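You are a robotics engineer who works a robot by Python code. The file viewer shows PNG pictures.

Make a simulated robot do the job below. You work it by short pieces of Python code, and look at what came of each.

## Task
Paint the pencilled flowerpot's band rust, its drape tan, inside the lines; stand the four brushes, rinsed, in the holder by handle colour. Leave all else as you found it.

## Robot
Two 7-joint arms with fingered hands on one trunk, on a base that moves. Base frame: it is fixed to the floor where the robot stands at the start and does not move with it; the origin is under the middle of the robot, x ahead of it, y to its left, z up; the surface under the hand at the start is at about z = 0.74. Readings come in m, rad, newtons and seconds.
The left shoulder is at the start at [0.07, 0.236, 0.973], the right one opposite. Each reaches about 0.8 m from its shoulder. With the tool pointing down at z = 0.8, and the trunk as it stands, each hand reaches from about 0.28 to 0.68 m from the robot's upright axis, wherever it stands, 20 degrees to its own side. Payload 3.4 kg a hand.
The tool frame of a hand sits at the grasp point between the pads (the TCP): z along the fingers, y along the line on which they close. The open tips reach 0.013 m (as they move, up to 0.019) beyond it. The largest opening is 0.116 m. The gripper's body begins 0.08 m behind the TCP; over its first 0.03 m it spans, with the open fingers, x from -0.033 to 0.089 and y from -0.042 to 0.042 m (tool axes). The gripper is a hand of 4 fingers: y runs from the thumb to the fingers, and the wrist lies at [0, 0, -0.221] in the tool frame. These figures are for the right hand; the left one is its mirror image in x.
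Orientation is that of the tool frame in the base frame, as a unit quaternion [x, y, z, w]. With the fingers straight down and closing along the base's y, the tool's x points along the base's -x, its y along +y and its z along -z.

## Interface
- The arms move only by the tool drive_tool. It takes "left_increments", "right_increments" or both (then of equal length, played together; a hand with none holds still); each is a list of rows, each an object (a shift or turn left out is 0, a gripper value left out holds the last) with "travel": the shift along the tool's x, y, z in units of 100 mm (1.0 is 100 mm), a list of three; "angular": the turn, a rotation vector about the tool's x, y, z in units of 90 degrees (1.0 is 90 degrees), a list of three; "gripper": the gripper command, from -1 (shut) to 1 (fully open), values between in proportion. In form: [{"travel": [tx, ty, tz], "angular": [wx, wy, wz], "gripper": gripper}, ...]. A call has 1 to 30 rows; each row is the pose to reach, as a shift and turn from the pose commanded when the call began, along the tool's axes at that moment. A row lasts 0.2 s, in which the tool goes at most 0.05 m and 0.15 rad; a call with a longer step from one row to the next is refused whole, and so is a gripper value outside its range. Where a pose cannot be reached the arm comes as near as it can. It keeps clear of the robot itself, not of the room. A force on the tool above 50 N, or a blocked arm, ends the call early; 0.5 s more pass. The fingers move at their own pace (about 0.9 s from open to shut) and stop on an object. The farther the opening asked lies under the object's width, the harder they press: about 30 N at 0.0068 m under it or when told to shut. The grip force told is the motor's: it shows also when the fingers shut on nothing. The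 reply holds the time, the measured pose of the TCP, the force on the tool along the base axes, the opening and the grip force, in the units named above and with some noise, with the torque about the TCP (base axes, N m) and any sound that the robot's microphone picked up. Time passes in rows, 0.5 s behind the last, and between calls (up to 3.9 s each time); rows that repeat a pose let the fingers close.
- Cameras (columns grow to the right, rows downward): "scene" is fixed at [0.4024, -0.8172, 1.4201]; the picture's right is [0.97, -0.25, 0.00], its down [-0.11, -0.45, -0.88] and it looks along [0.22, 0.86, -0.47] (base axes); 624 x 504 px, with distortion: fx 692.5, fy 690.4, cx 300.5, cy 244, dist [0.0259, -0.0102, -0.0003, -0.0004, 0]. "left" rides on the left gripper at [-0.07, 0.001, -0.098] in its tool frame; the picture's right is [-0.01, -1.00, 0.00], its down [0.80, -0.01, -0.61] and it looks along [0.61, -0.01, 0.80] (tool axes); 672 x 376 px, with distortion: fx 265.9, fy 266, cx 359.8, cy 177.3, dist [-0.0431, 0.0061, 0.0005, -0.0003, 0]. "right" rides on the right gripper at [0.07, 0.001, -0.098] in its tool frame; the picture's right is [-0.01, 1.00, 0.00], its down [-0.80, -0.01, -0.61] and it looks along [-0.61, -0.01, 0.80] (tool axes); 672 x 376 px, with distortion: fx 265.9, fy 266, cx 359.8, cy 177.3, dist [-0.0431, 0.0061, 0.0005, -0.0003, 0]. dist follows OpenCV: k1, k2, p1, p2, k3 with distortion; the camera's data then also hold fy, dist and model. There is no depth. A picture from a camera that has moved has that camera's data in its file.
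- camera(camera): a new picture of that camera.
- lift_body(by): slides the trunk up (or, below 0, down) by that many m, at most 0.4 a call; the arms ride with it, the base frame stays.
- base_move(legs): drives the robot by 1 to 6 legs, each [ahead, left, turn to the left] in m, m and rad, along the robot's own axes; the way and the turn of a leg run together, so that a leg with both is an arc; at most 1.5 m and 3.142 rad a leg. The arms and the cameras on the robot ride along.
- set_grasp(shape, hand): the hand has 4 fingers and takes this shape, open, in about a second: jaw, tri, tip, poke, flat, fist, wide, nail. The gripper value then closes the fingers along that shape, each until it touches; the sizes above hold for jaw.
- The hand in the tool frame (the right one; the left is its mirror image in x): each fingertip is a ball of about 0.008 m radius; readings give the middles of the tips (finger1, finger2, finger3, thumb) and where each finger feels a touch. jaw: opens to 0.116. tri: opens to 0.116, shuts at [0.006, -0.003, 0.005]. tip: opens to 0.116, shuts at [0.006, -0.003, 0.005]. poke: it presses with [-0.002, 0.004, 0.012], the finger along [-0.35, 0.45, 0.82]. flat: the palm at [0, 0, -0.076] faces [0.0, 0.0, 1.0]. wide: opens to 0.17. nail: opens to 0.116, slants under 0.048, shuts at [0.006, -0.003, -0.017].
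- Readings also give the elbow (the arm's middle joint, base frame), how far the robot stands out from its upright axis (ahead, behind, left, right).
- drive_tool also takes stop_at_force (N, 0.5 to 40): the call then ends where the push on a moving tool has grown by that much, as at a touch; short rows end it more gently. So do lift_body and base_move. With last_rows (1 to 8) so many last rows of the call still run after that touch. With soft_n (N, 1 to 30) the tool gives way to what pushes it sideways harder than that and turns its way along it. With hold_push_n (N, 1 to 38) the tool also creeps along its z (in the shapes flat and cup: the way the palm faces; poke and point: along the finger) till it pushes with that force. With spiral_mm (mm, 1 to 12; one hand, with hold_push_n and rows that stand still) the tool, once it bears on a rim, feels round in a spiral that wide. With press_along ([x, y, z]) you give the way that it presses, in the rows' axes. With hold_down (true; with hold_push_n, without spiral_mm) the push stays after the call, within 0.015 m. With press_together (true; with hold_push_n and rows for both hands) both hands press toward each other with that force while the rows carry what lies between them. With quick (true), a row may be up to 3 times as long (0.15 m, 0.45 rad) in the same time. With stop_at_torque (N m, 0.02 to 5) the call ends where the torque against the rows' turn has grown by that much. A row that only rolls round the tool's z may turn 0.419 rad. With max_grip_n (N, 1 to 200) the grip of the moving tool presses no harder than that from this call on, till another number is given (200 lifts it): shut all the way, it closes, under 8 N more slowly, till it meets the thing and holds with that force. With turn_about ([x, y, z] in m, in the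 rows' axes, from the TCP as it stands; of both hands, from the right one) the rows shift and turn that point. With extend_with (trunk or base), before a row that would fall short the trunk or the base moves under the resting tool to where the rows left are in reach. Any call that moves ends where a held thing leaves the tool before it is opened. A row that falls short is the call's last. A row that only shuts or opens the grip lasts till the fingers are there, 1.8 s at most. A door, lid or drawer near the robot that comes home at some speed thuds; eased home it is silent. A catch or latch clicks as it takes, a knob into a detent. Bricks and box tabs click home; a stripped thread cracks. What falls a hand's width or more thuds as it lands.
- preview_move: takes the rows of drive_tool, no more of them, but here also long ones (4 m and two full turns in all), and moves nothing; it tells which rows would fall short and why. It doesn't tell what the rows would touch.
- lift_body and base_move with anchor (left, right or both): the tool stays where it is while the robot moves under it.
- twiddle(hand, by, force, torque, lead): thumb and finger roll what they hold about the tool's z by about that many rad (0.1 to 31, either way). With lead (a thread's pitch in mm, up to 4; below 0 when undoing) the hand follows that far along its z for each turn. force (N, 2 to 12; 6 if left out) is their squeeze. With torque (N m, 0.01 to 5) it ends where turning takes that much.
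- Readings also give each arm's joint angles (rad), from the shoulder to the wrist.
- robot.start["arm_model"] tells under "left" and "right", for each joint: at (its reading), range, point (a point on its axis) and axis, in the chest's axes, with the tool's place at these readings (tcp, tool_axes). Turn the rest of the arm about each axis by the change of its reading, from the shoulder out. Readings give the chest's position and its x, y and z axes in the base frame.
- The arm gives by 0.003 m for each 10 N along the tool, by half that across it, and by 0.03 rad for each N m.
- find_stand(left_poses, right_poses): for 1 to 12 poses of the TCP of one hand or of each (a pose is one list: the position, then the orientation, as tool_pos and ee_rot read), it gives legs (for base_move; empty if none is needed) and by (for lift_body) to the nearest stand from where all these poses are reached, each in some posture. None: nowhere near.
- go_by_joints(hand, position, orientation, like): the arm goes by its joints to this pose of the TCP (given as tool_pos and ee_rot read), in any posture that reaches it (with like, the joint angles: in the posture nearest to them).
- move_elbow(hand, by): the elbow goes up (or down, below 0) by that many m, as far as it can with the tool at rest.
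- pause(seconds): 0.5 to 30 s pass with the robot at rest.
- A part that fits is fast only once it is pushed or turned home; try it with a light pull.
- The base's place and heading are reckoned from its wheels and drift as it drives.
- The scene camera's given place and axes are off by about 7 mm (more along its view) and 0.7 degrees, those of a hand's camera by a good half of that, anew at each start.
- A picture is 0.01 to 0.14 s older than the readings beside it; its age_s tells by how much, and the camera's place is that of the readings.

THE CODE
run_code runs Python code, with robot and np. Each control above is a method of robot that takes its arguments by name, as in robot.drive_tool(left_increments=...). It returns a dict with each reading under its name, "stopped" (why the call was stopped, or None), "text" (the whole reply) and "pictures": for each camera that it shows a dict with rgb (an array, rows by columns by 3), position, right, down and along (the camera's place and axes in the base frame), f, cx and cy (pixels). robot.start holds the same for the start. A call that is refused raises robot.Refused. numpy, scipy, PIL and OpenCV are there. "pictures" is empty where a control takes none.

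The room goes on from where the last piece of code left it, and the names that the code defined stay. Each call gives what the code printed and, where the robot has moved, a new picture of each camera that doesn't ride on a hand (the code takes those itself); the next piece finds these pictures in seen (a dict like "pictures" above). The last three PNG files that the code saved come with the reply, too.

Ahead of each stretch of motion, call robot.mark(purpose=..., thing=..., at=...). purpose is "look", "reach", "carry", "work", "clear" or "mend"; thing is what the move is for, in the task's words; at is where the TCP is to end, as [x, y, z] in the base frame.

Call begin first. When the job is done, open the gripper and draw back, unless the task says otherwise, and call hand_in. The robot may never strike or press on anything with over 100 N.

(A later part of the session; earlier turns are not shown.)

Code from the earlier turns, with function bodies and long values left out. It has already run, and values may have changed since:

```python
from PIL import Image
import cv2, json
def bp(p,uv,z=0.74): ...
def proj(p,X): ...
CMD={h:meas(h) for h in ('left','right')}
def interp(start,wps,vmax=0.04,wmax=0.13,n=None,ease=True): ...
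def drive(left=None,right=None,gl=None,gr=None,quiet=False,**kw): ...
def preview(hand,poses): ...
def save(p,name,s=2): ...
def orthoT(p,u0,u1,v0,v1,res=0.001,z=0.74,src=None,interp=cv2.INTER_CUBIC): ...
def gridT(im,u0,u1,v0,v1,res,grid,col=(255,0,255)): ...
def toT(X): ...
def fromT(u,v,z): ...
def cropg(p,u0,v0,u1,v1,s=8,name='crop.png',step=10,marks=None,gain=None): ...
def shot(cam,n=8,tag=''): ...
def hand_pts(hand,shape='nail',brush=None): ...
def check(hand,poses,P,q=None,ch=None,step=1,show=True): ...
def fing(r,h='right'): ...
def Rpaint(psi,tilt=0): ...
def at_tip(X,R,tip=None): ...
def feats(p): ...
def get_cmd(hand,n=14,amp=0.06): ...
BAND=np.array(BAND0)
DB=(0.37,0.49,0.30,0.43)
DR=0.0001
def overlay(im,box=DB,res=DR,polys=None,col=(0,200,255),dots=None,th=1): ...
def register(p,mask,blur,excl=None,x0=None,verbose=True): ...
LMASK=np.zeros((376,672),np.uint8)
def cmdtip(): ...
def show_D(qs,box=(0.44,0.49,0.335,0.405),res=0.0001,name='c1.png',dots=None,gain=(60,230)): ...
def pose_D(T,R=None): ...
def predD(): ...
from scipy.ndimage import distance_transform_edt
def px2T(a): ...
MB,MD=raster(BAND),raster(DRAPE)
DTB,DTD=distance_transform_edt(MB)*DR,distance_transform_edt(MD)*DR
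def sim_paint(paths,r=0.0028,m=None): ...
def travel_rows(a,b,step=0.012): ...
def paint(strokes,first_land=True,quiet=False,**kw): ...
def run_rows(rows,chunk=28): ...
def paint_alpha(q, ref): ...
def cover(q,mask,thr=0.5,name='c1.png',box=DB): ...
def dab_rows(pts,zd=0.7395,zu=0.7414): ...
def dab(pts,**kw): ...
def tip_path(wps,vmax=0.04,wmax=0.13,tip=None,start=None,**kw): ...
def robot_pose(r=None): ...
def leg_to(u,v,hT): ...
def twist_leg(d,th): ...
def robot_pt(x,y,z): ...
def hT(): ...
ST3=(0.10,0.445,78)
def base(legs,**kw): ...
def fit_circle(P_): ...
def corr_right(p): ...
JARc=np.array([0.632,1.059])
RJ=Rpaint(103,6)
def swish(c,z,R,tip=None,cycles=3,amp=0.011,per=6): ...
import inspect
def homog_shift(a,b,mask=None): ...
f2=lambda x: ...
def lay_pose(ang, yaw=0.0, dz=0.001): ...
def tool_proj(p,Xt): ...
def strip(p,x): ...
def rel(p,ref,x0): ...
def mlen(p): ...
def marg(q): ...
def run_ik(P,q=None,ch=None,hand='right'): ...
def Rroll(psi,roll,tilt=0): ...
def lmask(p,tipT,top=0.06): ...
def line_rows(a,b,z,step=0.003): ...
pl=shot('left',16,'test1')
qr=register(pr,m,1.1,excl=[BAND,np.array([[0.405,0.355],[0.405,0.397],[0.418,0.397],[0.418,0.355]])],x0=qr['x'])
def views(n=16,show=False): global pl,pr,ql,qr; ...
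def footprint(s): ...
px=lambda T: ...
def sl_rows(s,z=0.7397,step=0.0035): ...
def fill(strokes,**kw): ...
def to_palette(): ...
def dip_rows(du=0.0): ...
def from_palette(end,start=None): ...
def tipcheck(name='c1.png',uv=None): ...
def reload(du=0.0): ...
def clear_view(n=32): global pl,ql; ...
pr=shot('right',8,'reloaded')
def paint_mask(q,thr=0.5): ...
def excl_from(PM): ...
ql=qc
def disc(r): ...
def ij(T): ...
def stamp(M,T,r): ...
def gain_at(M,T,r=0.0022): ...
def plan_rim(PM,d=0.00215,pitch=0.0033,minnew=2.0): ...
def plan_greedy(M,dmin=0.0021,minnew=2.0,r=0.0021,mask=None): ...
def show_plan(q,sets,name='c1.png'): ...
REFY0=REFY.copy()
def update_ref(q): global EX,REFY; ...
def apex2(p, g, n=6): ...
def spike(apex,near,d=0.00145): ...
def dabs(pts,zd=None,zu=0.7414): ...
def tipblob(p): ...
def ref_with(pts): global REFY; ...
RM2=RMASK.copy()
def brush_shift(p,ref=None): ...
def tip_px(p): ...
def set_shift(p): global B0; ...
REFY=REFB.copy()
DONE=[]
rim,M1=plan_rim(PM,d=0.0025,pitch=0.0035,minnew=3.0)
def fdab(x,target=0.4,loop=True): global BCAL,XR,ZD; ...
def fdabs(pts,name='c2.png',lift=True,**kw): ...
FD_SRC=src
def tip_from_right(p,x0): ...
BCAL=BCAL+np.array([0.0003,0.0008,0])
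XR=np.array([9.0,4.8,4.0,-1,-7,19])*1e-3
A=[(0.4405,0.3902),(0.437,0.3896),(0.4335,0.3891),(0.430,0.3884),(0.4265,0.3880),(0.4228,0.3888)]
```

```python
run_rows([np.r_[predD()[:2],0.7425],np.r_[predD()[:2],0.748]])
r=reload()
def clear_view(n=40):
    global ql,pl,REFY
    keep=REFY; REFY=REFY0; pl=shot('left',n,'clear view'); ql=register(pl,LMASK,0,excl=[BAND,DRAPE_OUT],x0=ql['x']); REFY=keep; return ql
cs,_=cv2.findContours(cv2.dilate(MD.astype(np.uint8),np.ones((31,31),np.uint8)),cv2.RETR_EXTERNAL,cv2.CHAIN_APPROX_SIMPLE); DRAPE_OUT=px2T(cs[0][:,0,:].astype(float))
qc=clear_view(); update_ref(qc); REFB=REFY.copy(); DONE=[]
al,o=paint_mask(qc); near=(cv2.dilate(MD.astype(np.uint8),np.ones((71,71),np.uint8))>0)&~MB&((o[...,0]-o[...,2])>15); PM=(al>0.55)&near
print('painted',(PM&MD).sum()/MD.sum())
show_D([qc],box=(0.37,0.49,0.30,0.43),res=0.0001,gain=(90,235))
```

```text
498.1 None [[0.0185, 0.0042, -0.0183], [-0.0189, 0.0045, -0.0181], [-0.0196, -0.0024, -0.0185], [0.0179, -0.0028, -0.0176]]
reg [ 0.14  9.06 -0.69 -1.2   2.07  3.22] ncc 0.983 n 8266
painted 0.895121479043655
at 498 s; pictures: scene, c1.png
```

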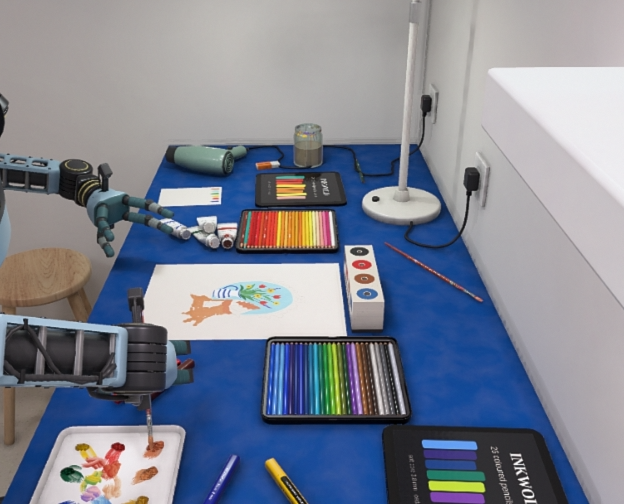

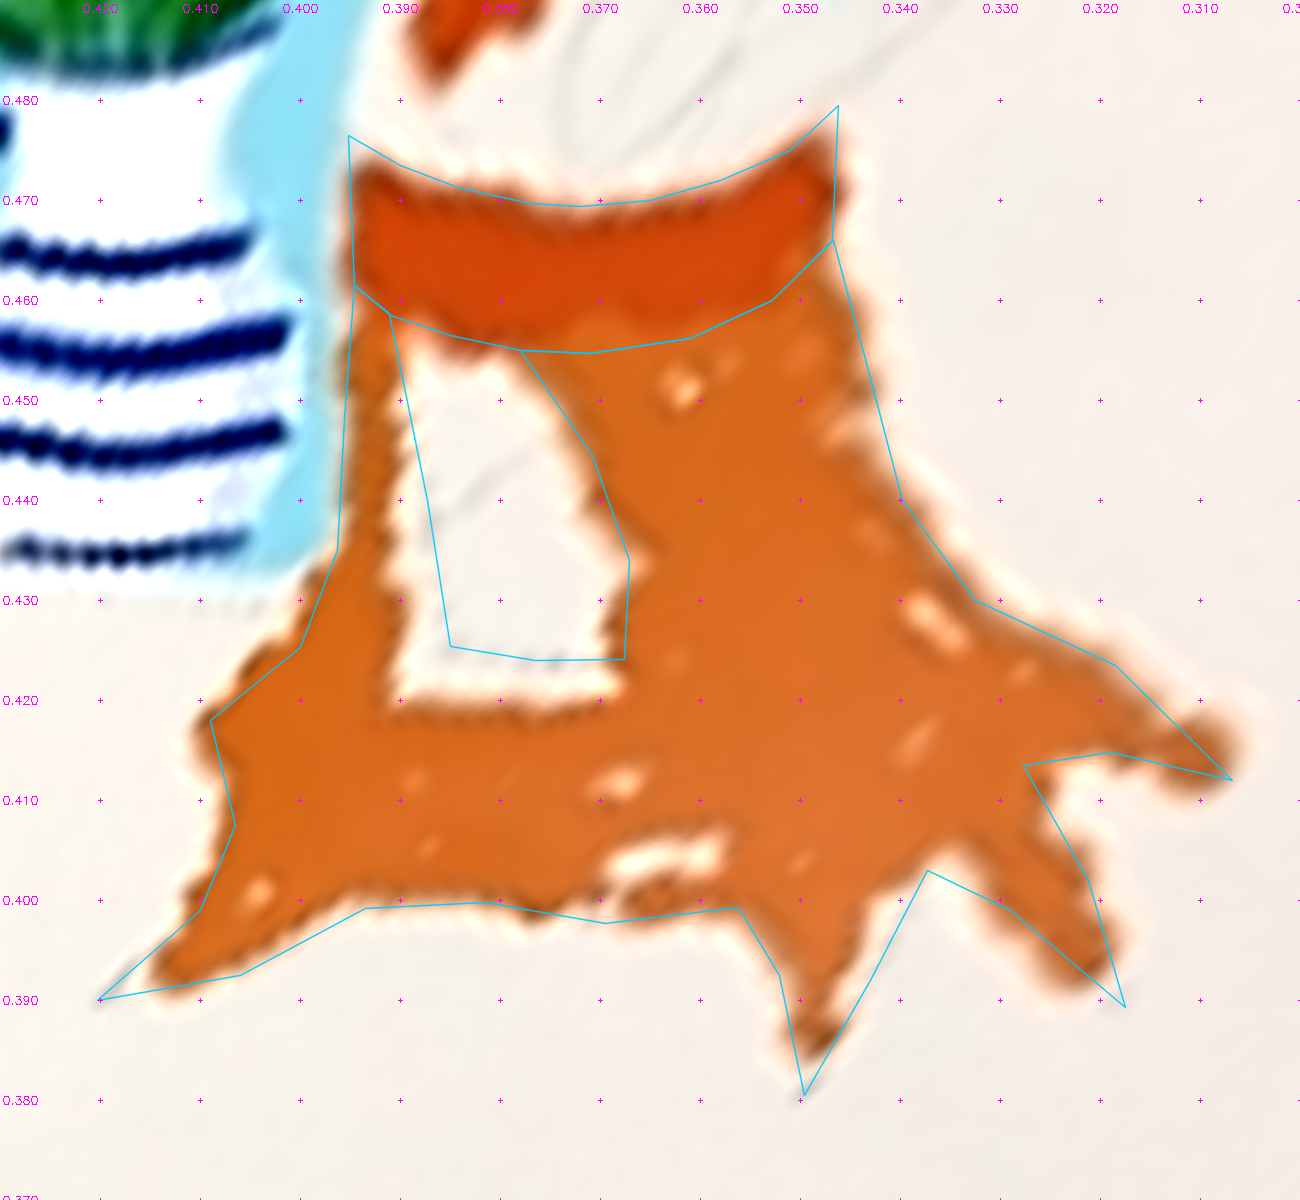

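```python
exec(FD_SRC.replace('np.abs(err).max()<0.003','np.abs(err).max()<0.005').replace('target=0.5','target=0.45').replace('len(Fs)<3','len(Fs)<4').replace('Fs[-1]<0.27','Fs[-1]<0.32'))
ZD=0.7398
P=from_palette(pose_D((0.416,0.3383,0.7455))); print(preview('right',P)[:30])
robot.mark(purpose='work',thing='paint the last bare spots of the drape tan',at=[float(x) for x in P[-1][0]])
r=drive(right=P+[pose_D((0.416,0.3383,0.7435))]); p=shot('right',4,'hover'); print(set_shift(p))
A=[(0.416,0.3383),(0.4262,0.3352),(0.4293,0.3378),(0.4472,0.3455),(0.4512,0.3615),(0.4118,0.3678),(0.4045,0.3625),(0.4045,0.359),(0.4035,0.366),(0.4012,0.3688)]
es=fdabs(A); ref_with(DONE); qr['x']=XR; views(show=True)
show_D([qr,ql],box=(0.385,0.465,0.325,0.395),res=0.00009,gain=(60,245),dots=A)
```

```text
every row is in reach
right fi
t 501.6 stopped None
  right [0.4874 0.2404 0.85  ] dp mm [2.7 1.5 0.3] drot [ 0.001  0.003 -0.009] F [-0.4, -0.8, 0.4] w 0.0031 gf 6.8 q [0.115, 0.586, -0.791, 1.986, 1.927, -0.347, 0.147]
(array([-0.2, -0.2]), 0.13)
[416.  338.3] off [ 0.1 -0.4] z -0.20 F [2.01] [-0.6  0.7] 0.15
[426.2 335.2] off [ 0.9 -0.6] z 0.12 F [0.42] [-0.   0.8] 0.21
[429.3 337.8] off [ 0.2 -0.9] z 0.12 F [1.87] [0.6 1. ] 0.18
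[447.2 345.5] off [0.6 0.3] z 0.16 F [-0.08, 0.97] [0.6 1. ] 0.19
[451.2 361.5] off [0.6 2.7] z 0.43 F [1.32] [ 1.2 -2.8] 0.33
[411.8 367.8] off [-0.3  1.2] z -0.24 F [0.2, -0.14, 0.06, 0.32] [ 1.3 -0.9] 0.25
[404.5 362.5] off [2.3 0.7] z -0.23 F [-0.11, 0.03, 1.13] [ 1.9 -0.3] 0.32
[404.5 359. ] off [1.8 0.9] z 0.25 F [0.54] [1.7 0.3] 0.25
[403.5 366. ] off [-1.2  0.1] z 0.28 F [0.57] [0.4 1.5] 0.21
[401.2 368.8] off [0.5 2.2] z 0.31 F [1.63] [0.7 0.4] 0.23
t 522.7 touch z [-0.0177, -0.018, -0.0177, -0.0186]
reg [ 2.02  8.37  0.19 -2.22  2.23 -0.3 ] ncc 0.971 n 9979
reg [10.35  6.08  4.16 10.43  6.66 12.46] ncc 0.87 n 11237
at 523 s; pictures: scene, c2.png, c1.png
```

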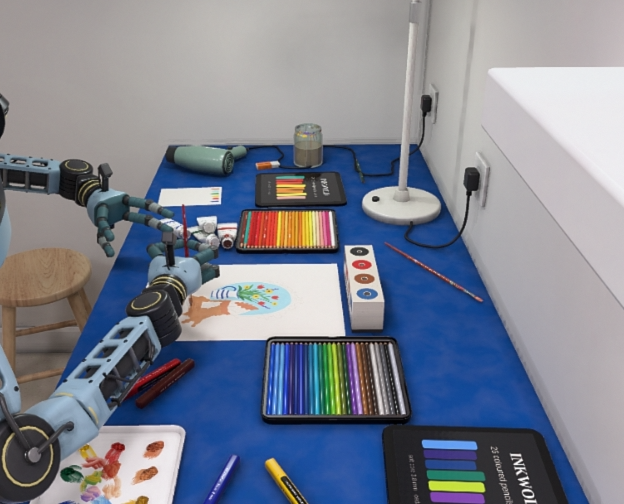

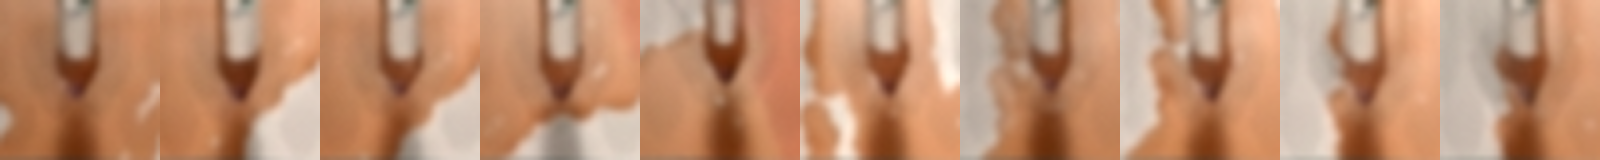

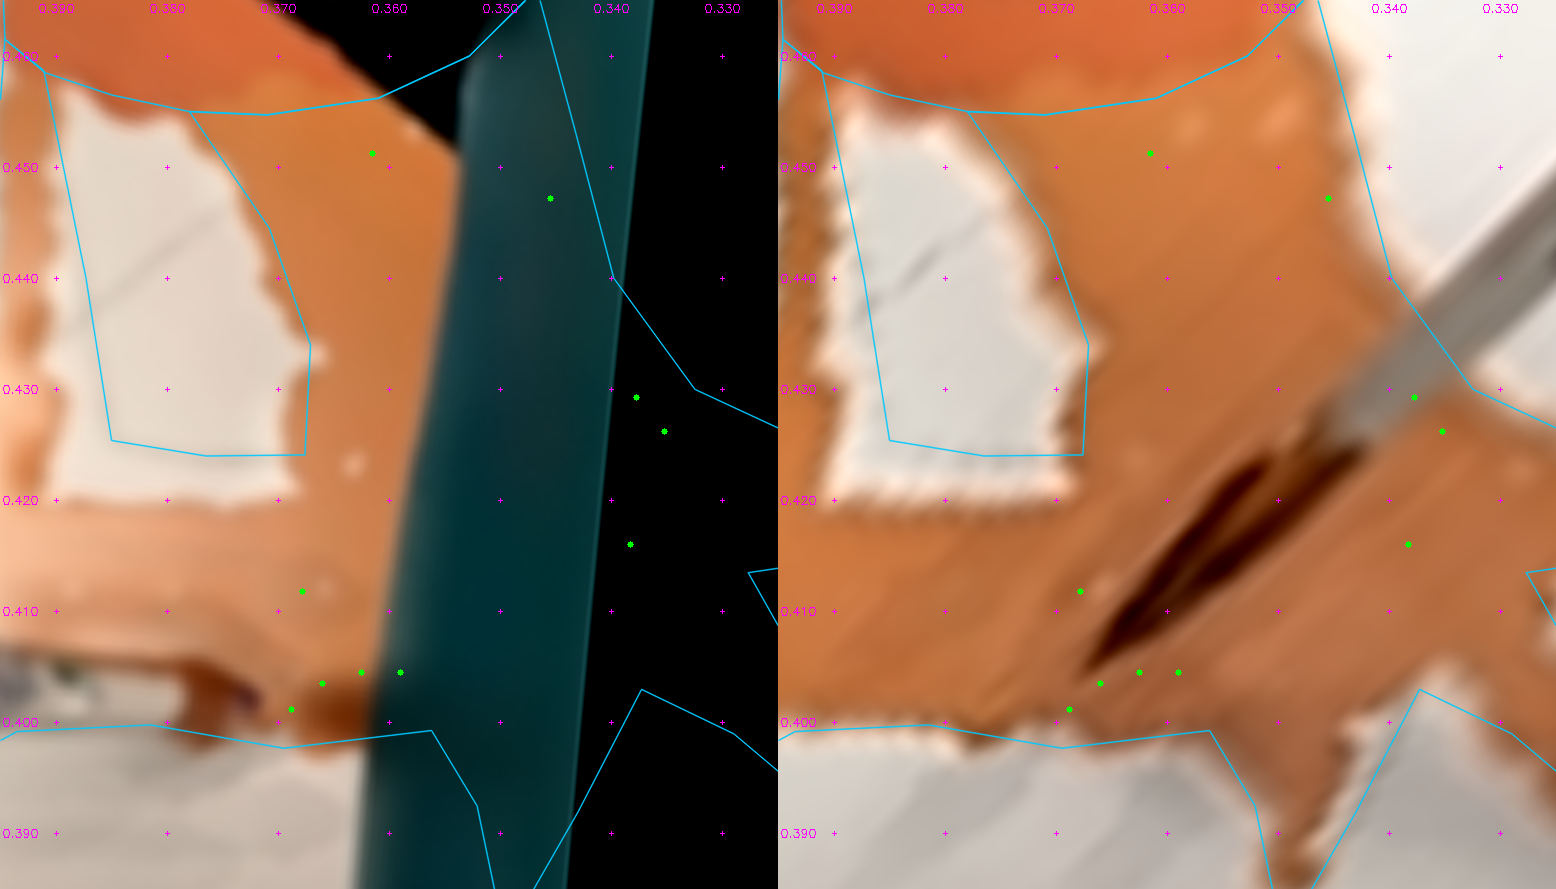

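```python
exec(FD_SRC.replace('np.abs(err).max()<0.003','np.abs(err).max()<0.005').replace('target=0.5','target=0.3').replace('len(Fs)<3','len(Fs)<5').replace('Fs[-1]<0.27','Fs[-1]<0.3').replace('z-=0.00028','z-=0.00025'))
XR=np.array([11.5,4.5,4.0,0,-4,14])*1e-3; ZD=0.7405
A=[(0.3935,0.3455),(0.3968,0.3435),(0.4002,0.3415),(0.4052,0.3362)]
A2=[(0.4213,0.3700),(0.4212,0.3735),(0.4212,0.3770),(0.4216,0.3805),(0.4220,0.3840),(0.4215,0.3880),(0.425,0.3878),(0.4285,0.3881),(0.432,0.3887),(0.4355,0.3892),(0.439,0.3897)]
es=fdabs(A+A2); ref_with(DONE); qr['x']=XR; views(show=True)
show_D([qr,ql],box=(0.38,0.465,0.325,0.415),res=0.0001,gain=(60,245),dots=A+A2)
```

```text
[393.5 345.5] off [ 0.7 -0.8] z -0.25 F [0.03, -0.03, -0.21, 2.11] [0.7 0.5] 0.28
[396.8 343.5] off [ 1.1 -0.2] z -0.31 F [0.07, 0.22, -0.44, 0.39] [0.8 0.6] 0.28
[400.2 341.5] off [-0.2  1.2] z -0.53 F [-0.33, -0.01, 0.15, 1.11] [ 0.2 -0.7] 0.28
[405.2 336.2] off [-0.3 -0.7] z -0.14 F [-0.37, 0.45] [ 0.2 -0.3] 0.28
[421.3 370. ] off [ 1.3 -0.4] z -0.45 F [0.18, -0.13, 0.86] [1.3 0.8] 0.26
[421.2 373.5] off [0.  0.7] z -0.02 F [0.41] [0.6 0.2] 0.27
[421.2 377. ] off [0.5 0.4] z -0.24 F [0.06, 1.32] [0.8 0.2] 0.24
[421.6 380.5] off [0.6 0.6] z -0.37 F [-0.09, 0.01, 0.36] [ 2.  -0.3] 0.16
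[422. 384.] off [0.  0.1] z -0.76 F [0.09, 0.2, 0.21, 1.07] [ 1.8 -0.1] 0.18
[421.5 388. ] off [-1.4 -0.6] z -0.63 F [0.04, -0.25, 0.72] [-0.1  1.4] 0.17
[425.  387.8] off [1.  2.4] z -0.47 F [-0.1, 0.53] [ 0.7 -0.7] 0.21
[428.5 388.1] off [ 0.3 -0.4] z -1.02 F [0.1, 0.11, 0.2, 0.53] [ 0.5 -0.5] 0.23
[432.  388.7] off [ 0.5 -0.9] z -1.21 F [-0.16, 0.18, -0.53, 0.54] [1.4 0.5] 0.2
[435.5 389.2] off [-0.6  0.2] z -0.90 F [-0.26, 0.79] [1.  0.8] 0.18
[439.  389.7] off [-0.6  0.3] z -0.91 F [0.24, 0.42] [ 0.5 -0.2] 0.28
t 565.4 touch z [-0.017, -0.0185, -0.0191, -0.0187]
reg [ 2.21  8.1   0.02 -2.18  1.65  0.21] ncc 0.96 n 9995
reg [11.79  6.69  2.79 -1.88 -3.28 11.54] ncc 0.961 n 12156
at 565 s; pictures: scene, c2.png, c1.png
```

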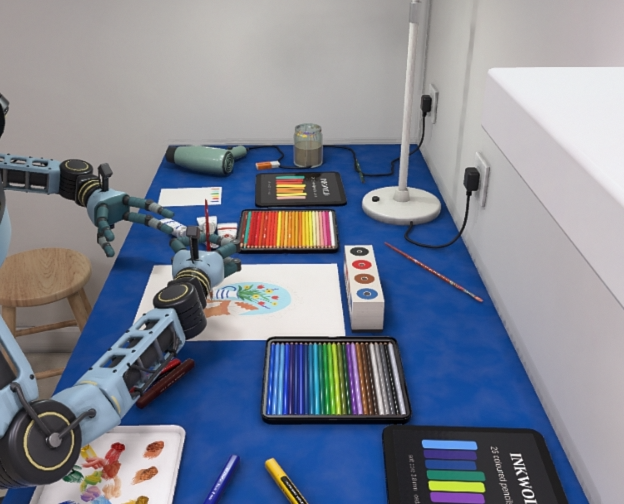

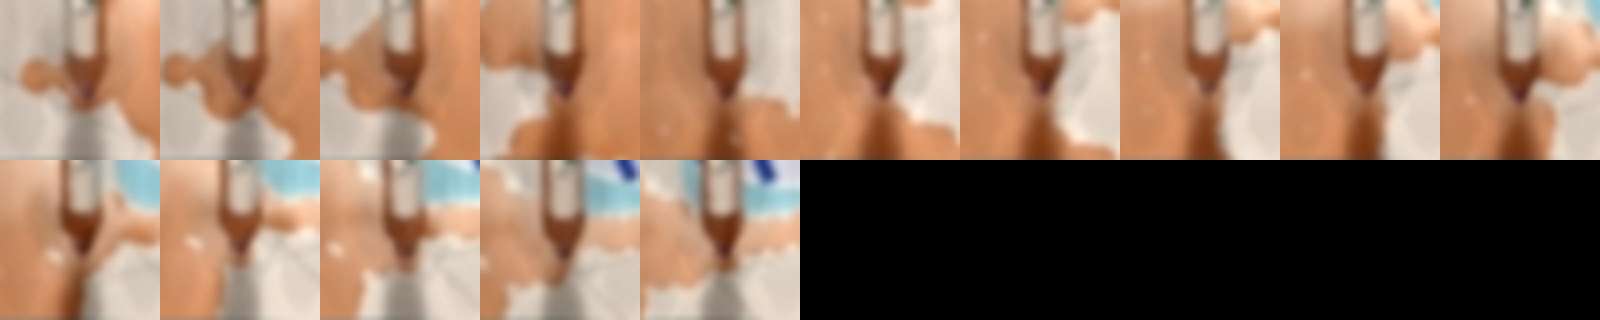

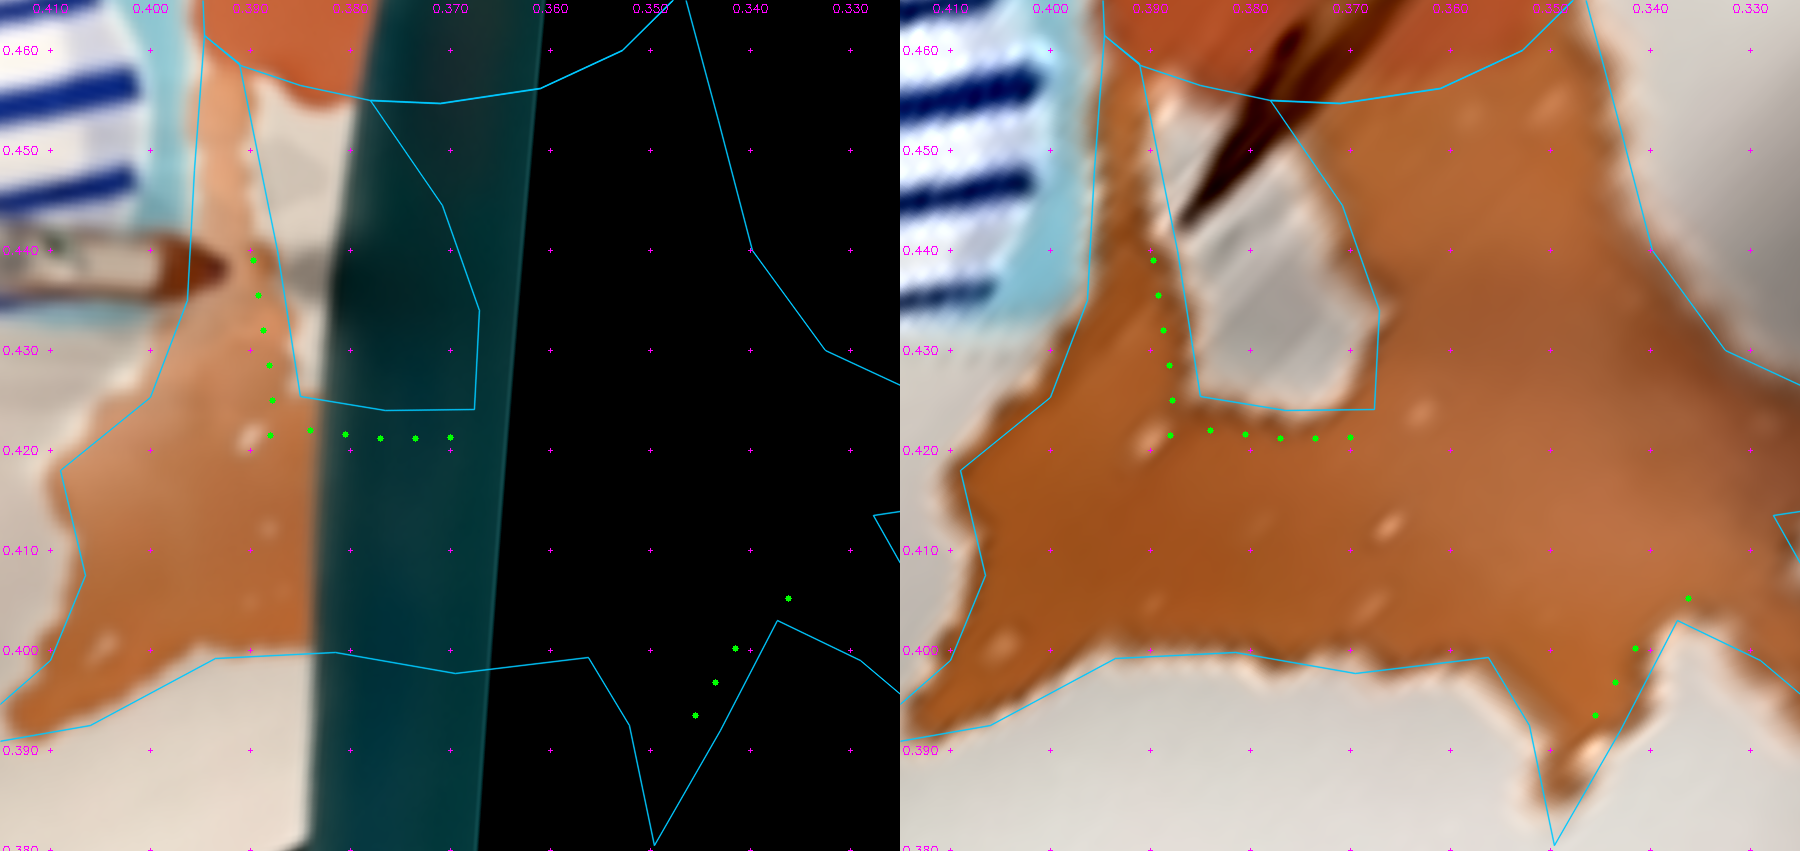

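```python
exec(FD_SRC.replace('np.abs(err).max()<0.003','np.abs(err).max()<0.005').replace('len(Fs)<3','len(Fs)<5').replace('Fs[-1]<0.27','Fs[-1]<0.35'))
ZD=0.7396
A=[(0.4212,0.390),(0.4008,0.4040),(0.4122,0.366),(0.4235,0.363),(0.4540,0.3503)]
es=fdabs(A,lift=False)
c=predD(); r=run_rows([np.r_[c[:2],0.743],np.r_[c[:2],0.752],np.r_[c[0]-0.003,c[1]-0.012,0.768],np.r_[c[0]-0.008,c[1]-0.03,0.782],np.r_[c[0]-0.012,c[1]-0.045,0.79]])
ref_with(DONE); pr=shot('right',24,'drape done'); qr=register(pr,RM2,1.1,excl=[],x0=XR); qc=clear_view()
show_D([qr,qc],box=(0.37,0.49,0.30,0.43),res=0.00014,gain=(70,240)); save(pr,'r.png')
```

```text
[421.2 390. ] off [ 0.2 -0.5] z -0.96 F [-0.08, -0.4, 0.44] [ 0.6 -0.1] 0.21
[400.8 404. ] off [-1.  -0.5] z -0.86 F [0.24, 0.57] [-0.5  0.6] 0.22
[412.2 366. ] off [ 0.4 -0.2] z -0.93 F [0.07, 0.83] [-0.2  0.2] 0.27
[423.5 363. ] off [ 1. -1.] z -0.69 F [0.81] [-0.   0.4] 0.25
[454.  350.3] off [0.4 1. ] z -0.89 F [0.21, 1.1] [ 0.7 -0.5] 0.28
t 578.6 touch z [-0.0175, -0.0184, -0.0183, -0.0178]
reg [ 13.72   4.9    3.39  -6.65 -13.62   9.1 ] ncc 0.844 n 13382
reg [ 1.66  8.69  0.5  -1.69  2.36 -0.84] ncc 0.983 n 8220
at 580 s; pictures: scene, c2.png, c1.png, r.png
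```

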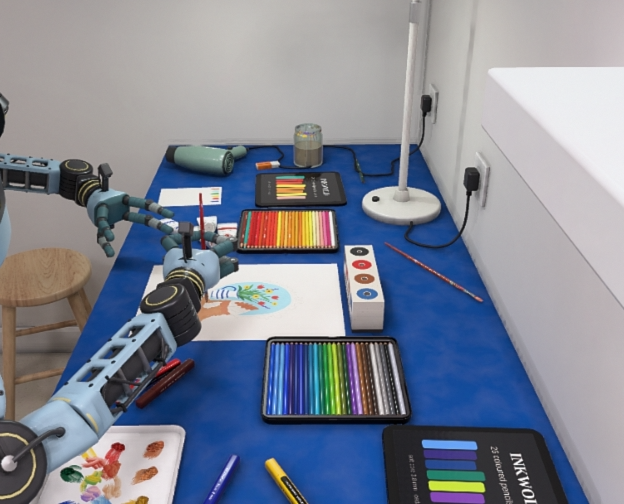

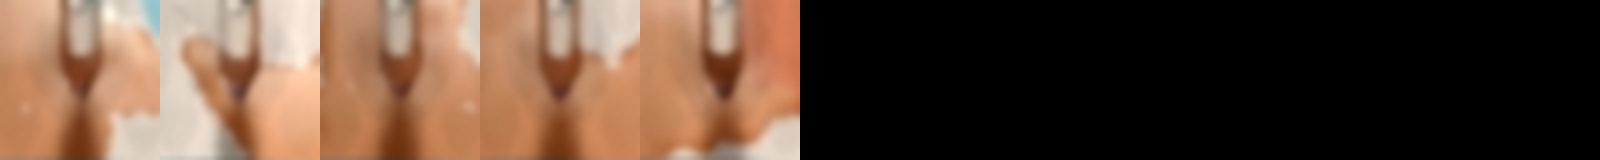

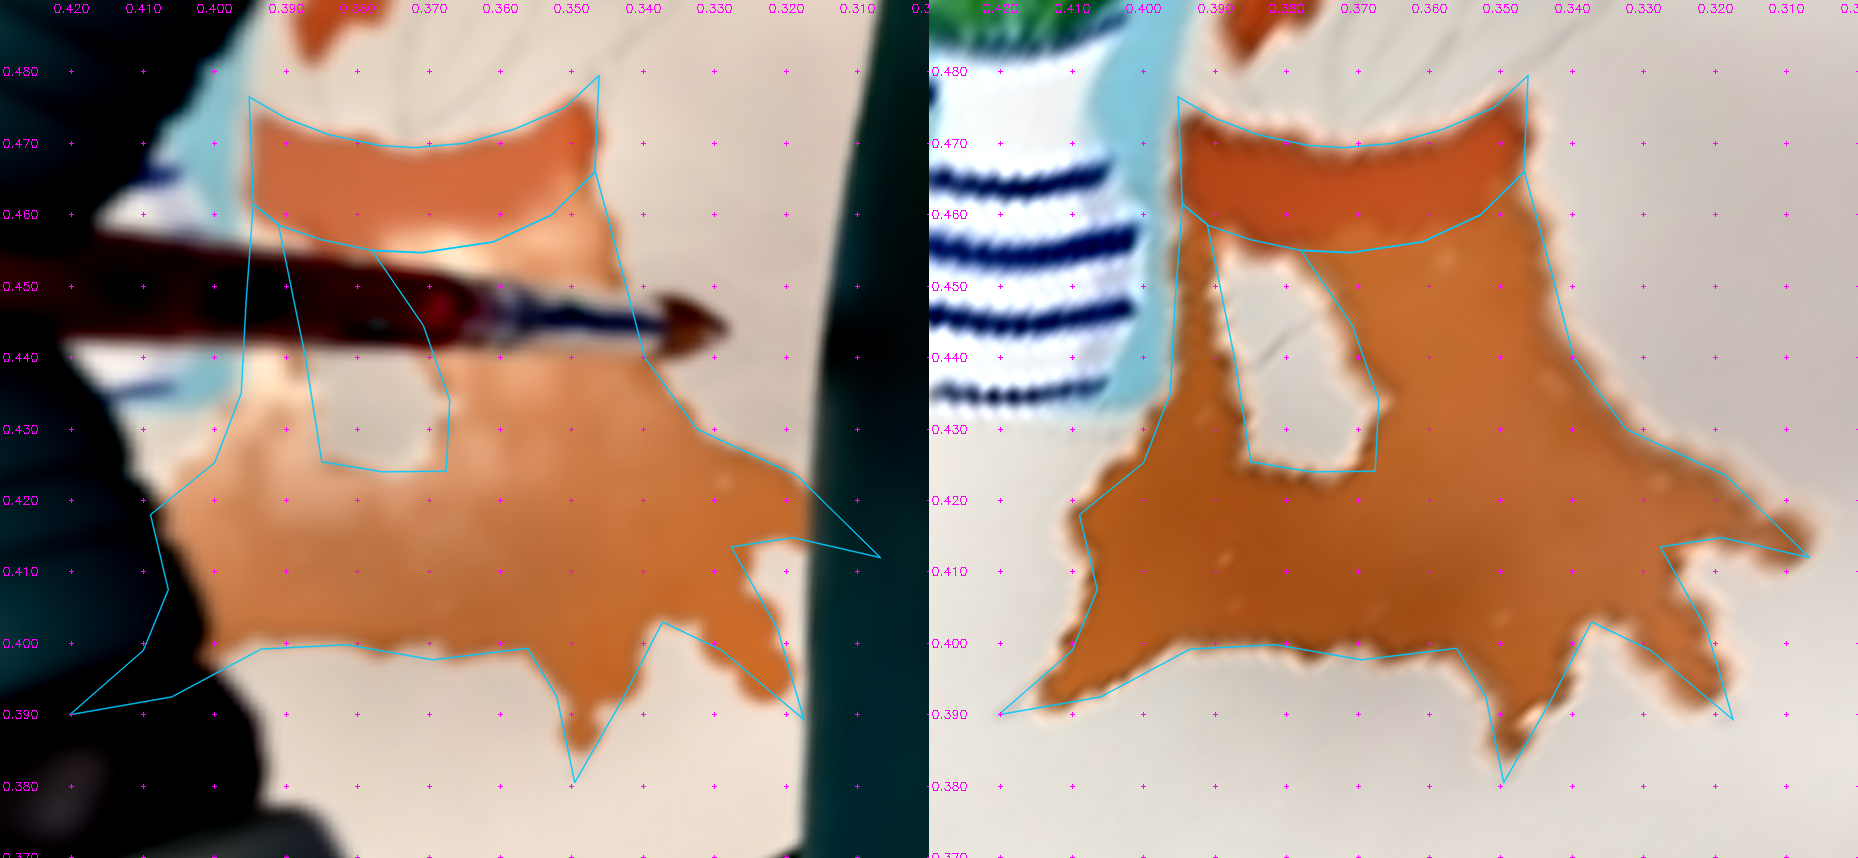

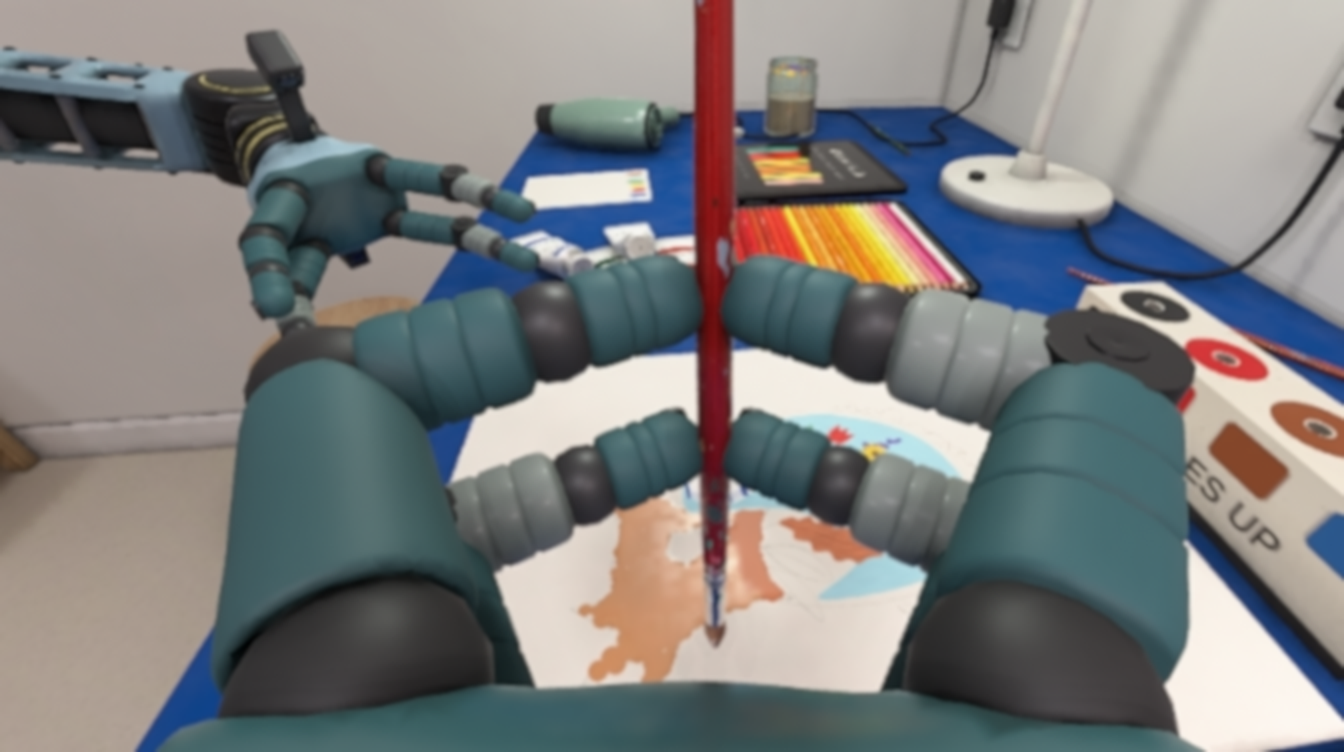

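```python
def stats(q,name='c1.png'):
    o=orthoT(q,*DB,res=DR,src=np.ascontiguousarray(q['rgbf'])).astype(np.float32)
    R_,G_,B_=o[...,0],o[...,1],o[...,2]; ch=(R_-B_)/(R_+B_+1e-6); hue=(G_-B_)/(R_-B_+1e-6)
    lum=np.clip((np.percentile(B_[(DTD==0)&(DTB==0)],55)-B_)/(np.percentile(B_[(DTD==0)&(DTB==0)],55)-np.percentile(B_[MD],50)),0,1)
    P_=(ch>0.5*np.median(ch[MD]))&(cv2.dilate((MD|MB).astype(np.uint8),np.ones((81,81),np.uint8))>0)
    hr=np.median(hue[DTB>0.004]); ht=np.median(hue[DTD>0.004]); tan=P_&(hue>(hr+ht)/2); rust=P_&~tan
    dD=distance_transform_edt(~MD)*DR; dB=distance_transform_edt(~MB)*DR; a=DR*DR*1e6
    print('hue',hr,ht,'band: rust %.3f tan %.3f | inner 1mm rust %.3f | inner 2mm %.3f'%((rust&MB).sum()/MB.sum(),(tan&MB).sum()/MB.sum(),(rust&(DTB>0.001)).sum()/(DTB>0.001).sum(),(rust&(DTB>0.002)).sum()/(DTB>0.002).sum()))
    print('drape: painted %.3f'%((P_&MD).sum()/MD.sum()),'outside mm2 >0,1,2,3mm',[round(float((P_&(np.minimum(dD,dB)>t)).sum()*a)) for t in (0,0.001,0.002,0.003)],'areas',MB.sum()*a,MD.sum()*a)
    im=np.full(o.shape,255,np.uint8); im[tan]=(210,160,100); im[rust]=(170,60,30); Image.fromarray(gridT(overlay(im,DB,DR),*DB,DR,0.01)).save(name)
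stats(qc)
```

```text
hue 0.29900193 0.3951658 band: rust 0.885 tan 0.080 | inner 1mm rust 0.953 | inner 2mm 0.978
drape: painted 0.966 outside mm2 >0,1,2,3mm [243, 66, 5, 0] areas 712.3000000000001 3925.78
at 580 s; pictures: c1.png
```

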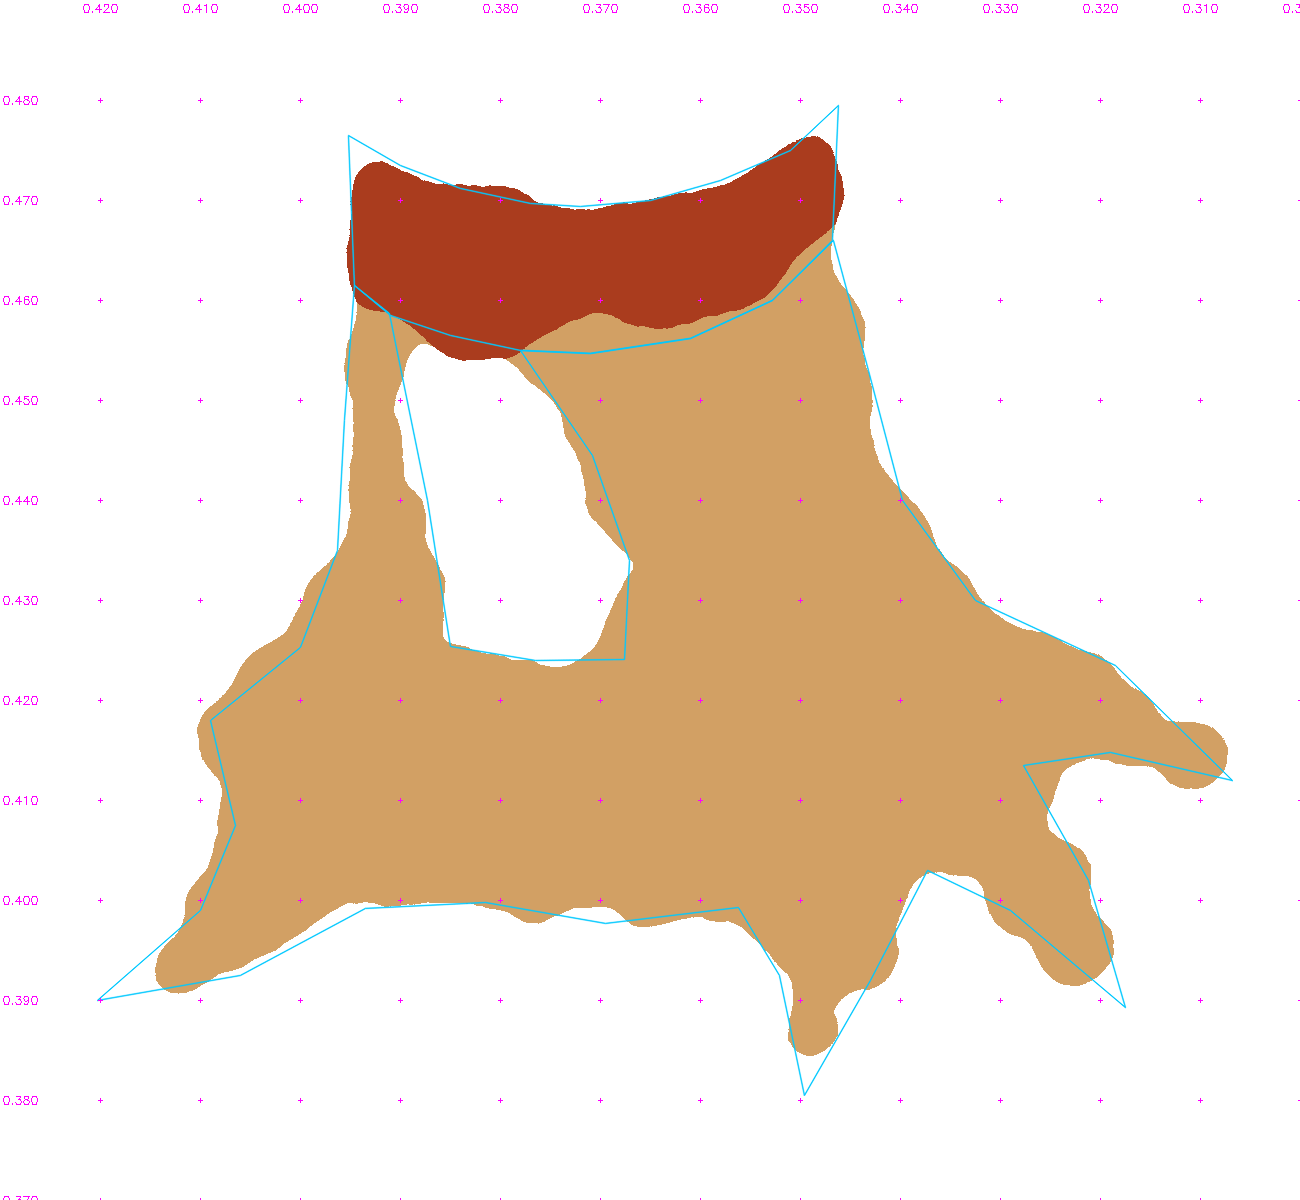

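```python
carry=at_tip(robot_pt(0.53,-0.30,0.872),Rpaint(hT()+38,10))
P=interp(CMD['right'],[carry],vmax=0.038); print(len(P),preview('right',P)[:30]); q=check('right',P,hand_pts('right',brush=(-0.107,0.092,-0.018)),show=False)
robot.mark(purpose='carry',thing='red brush to the water jar',at=[float(x) for x in at_tip(fromT(0.62,1.057,0.86),RJ)[0]])
r=drive(right=P); ST2now=robot_pose()
r=base([twist_leg(*leg_to(*ST3))]); fing(r)
CMD['right']=get_cmd('right')[:2]
pr=shot('right',10,'at ST3'); save(pr,'r.png'); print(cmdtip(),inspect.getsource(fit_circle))
```

```text
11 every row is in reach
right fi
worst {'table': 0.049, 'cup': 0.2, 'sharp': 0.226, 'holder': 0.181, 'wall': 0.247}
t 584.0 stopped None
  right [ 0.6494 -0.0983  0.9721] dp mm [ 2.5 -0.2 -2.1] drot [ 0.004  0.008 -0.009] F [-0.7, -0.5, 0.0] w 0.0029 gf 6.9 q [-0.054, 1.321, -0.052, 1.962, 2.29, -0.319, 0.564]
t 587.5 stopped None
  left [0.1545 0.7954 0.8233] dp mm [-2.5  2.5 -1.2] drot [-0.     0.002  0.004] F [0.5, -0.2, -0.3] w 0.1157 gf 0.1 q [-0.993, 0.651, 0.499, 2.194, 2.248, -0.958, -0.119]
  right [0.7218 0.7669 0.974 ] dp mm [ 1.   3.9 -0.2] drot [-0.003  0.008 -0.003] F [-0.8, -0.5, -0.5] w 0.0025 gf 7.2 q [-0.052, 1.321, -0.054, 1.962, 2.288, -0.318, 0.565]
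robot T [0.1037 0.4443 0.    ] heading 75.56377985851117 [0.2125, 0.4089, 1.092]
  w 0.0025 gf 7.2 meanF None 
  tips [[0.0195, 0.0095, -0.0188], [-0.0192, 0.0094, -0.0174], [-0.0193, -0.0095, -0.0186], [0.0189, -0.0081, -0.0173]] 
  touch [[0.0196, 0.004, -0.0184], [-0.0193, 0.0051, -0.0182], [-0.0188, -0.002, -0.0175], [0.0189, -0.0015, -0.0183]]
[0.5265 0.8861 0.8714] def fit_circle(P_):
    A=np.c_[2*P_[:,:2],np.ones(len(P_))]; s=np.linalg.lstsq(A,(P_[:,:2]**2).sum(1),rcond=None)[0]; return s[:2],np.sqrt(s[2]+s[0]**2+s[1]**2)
at 588 s; pictures: scene, r.png
```

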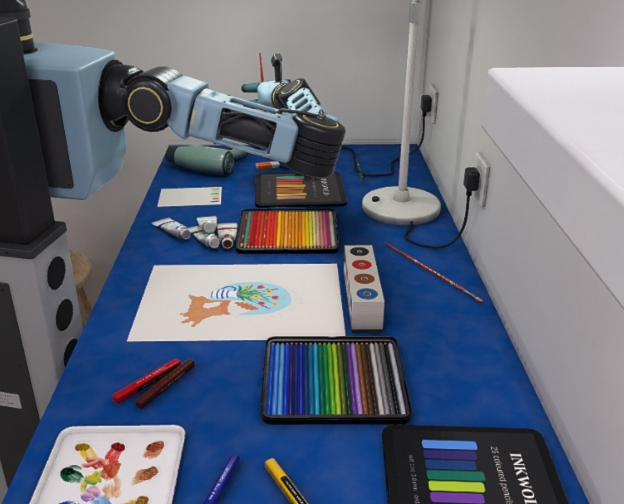

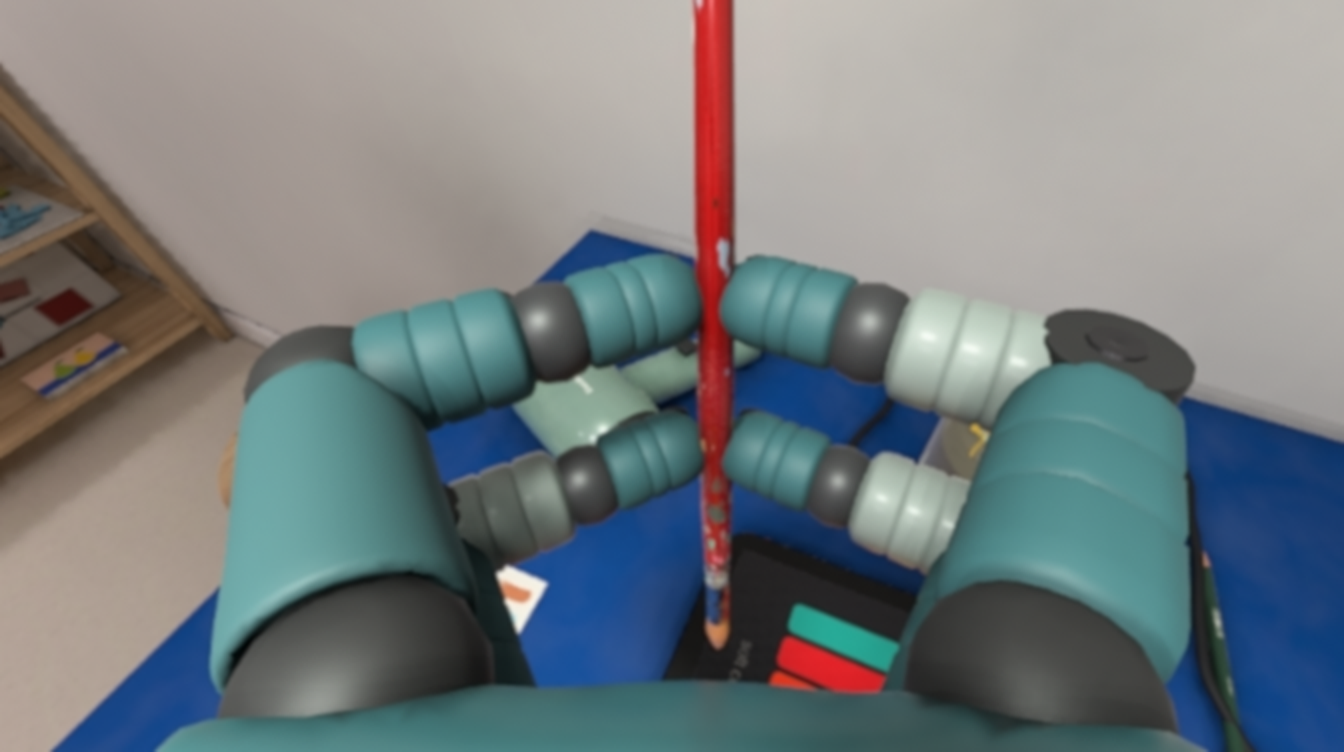

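```python
P=tip_path([((0.630,1.052,0.864),RJ)],vmax=0.036); print(len(P),preview('right',P)[:30])
r=drive(right=P); pr=shot('right',10,'over jar 2')
def draw_jar(p,c,name='c1.png',box=(270,230,450,350)):
    th=np.linspace(0,2*np.pi,40); pts=np.array([fromT(c[0]+0.032*np.cos(t),c[1]+0.032*np.sin(t),0.845) for t in th])
    cropg(p,*box,s=6,name=name,step=20,marks=list(proj(corr_right(p),pts)))
draw_jar(pr,JARc); print(JARc)
```

```text
7 every row is in reach
right fi
t 589.5 stopped None
  right [0.869  0.8941 0.9672] dp mm [-0.4 -0.8 -1.3] drot [-0.003 -0.001  0.001] F [1.0, 0.7, -0.3] w 0.0027 gf 7.5 q [0.829, 0.738, -0.468, 1.047, 1.983, -0.583, 0.436]
[0.632 1.059]
at 589 s; pictures: scene, c1.png
```

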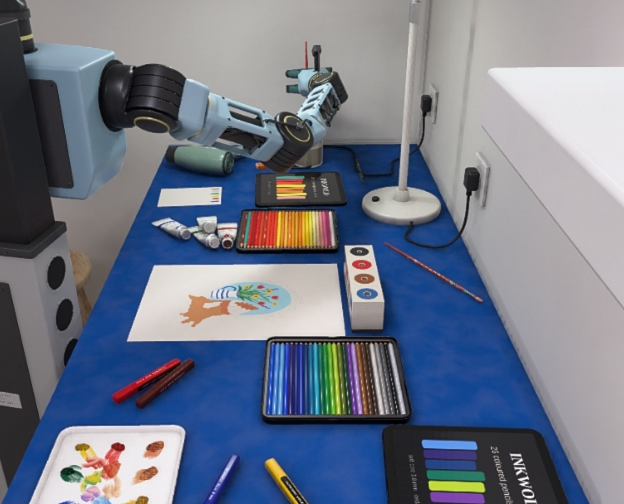

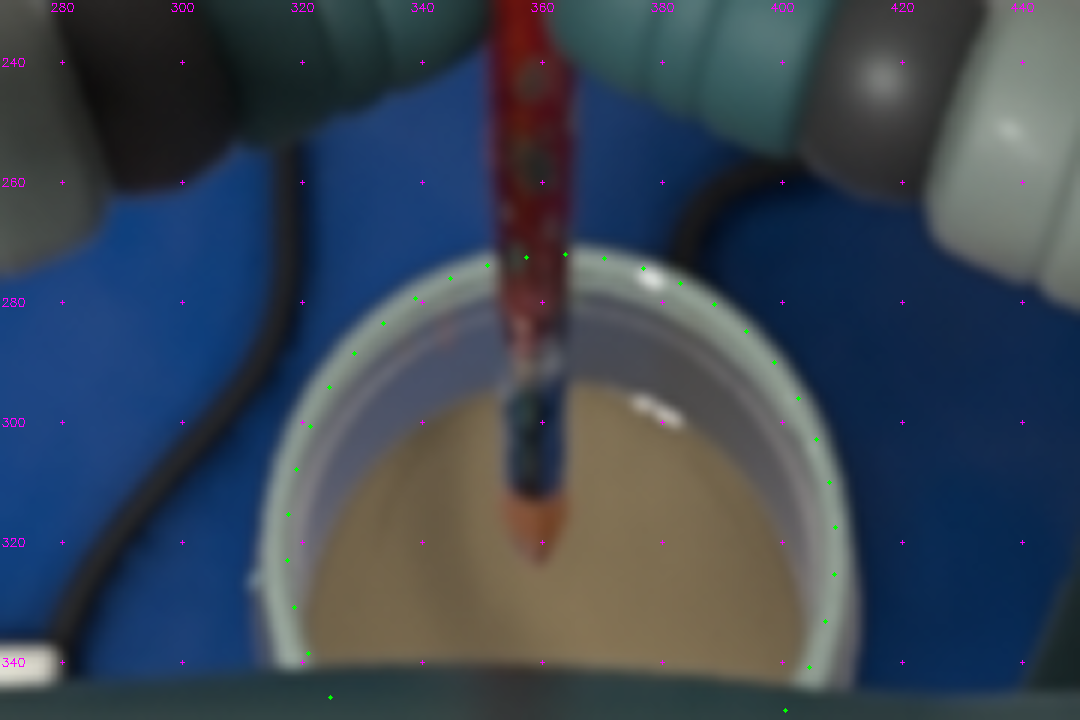

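```python
def rinse(c,R,tip=None,z=0.779,cycles=4,top=0.866):
    P=interp(CMD['right'],[at_tip(fromT(c[0],c[1],0.835),R,tip),at_tip(fromT(c[0],c[1],z),R,tip)],vmax=0.024)
    P+=swish(c,z,R,tip,cycles=cycles,amp=0.010)
    P+=interp(P[-1],[at_tip(fromT(c[0],c[1],top),R,tip)],vmax=0.028)
    return P
JC=(0.6315,1.057)
P=rinse(JC,RJ); print(len(P),preview('right',P[:30])[:30])
robot.mark(purpose='work',thing='rinse the red brush in the water jar',at=[float(x) for x in P[6][0]])
r=drive(right=P); fing(r); pa=pr; pr=shot('right',10,'rinsed 2')
ims=[cv2.resize(np.clip(p['rgbf'][280:345,320:395]*1.5,0,255).astype(np.uint8),None,fx=8,fy=8,interpolation=cv2.INTER_CUBIC) for p in (pa,pr)]
Image.fromarray(np.hstack(ims)).save('c1.png')
for p in (pa,pr): print(np.round(p['rgbf'][314:319,356:361].mean((0,1))))
```

```text
34 every row is in reach
right fi
t 597.2 stopped None
  right [0.8704 0.9002 0.97  ] dp mm [-1.7  0.8 -0.5] drot [-0.006 -0.002 -0.004] F [-0.2, 0.1, -0.1] w 0.0027 gf 7.0 q [0.853, 0.717, -0.475, 1.012, 1.974, -0.585, 0.429]
  w 0.0027 gf 7.0 meanF None 
  tips [[0.0195, 0.0095, -0.0188], [-0.0192, 0.0094, -0.0174], [-0.019, -0.0079, -0.0178], [0.0189, -0.0081, -0.0173]] 
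  touch [[0.0195, 0.0047, -0.0184], [-0.0196, 0.0047, -0.0182], [-0.019, -0.0015, -0.0178], [0.0185, -0.0021, -0.0181]]
[122.  77.  53.]
[82. 63. 44.]
at 597 s; pictures: scene, c1.png
```

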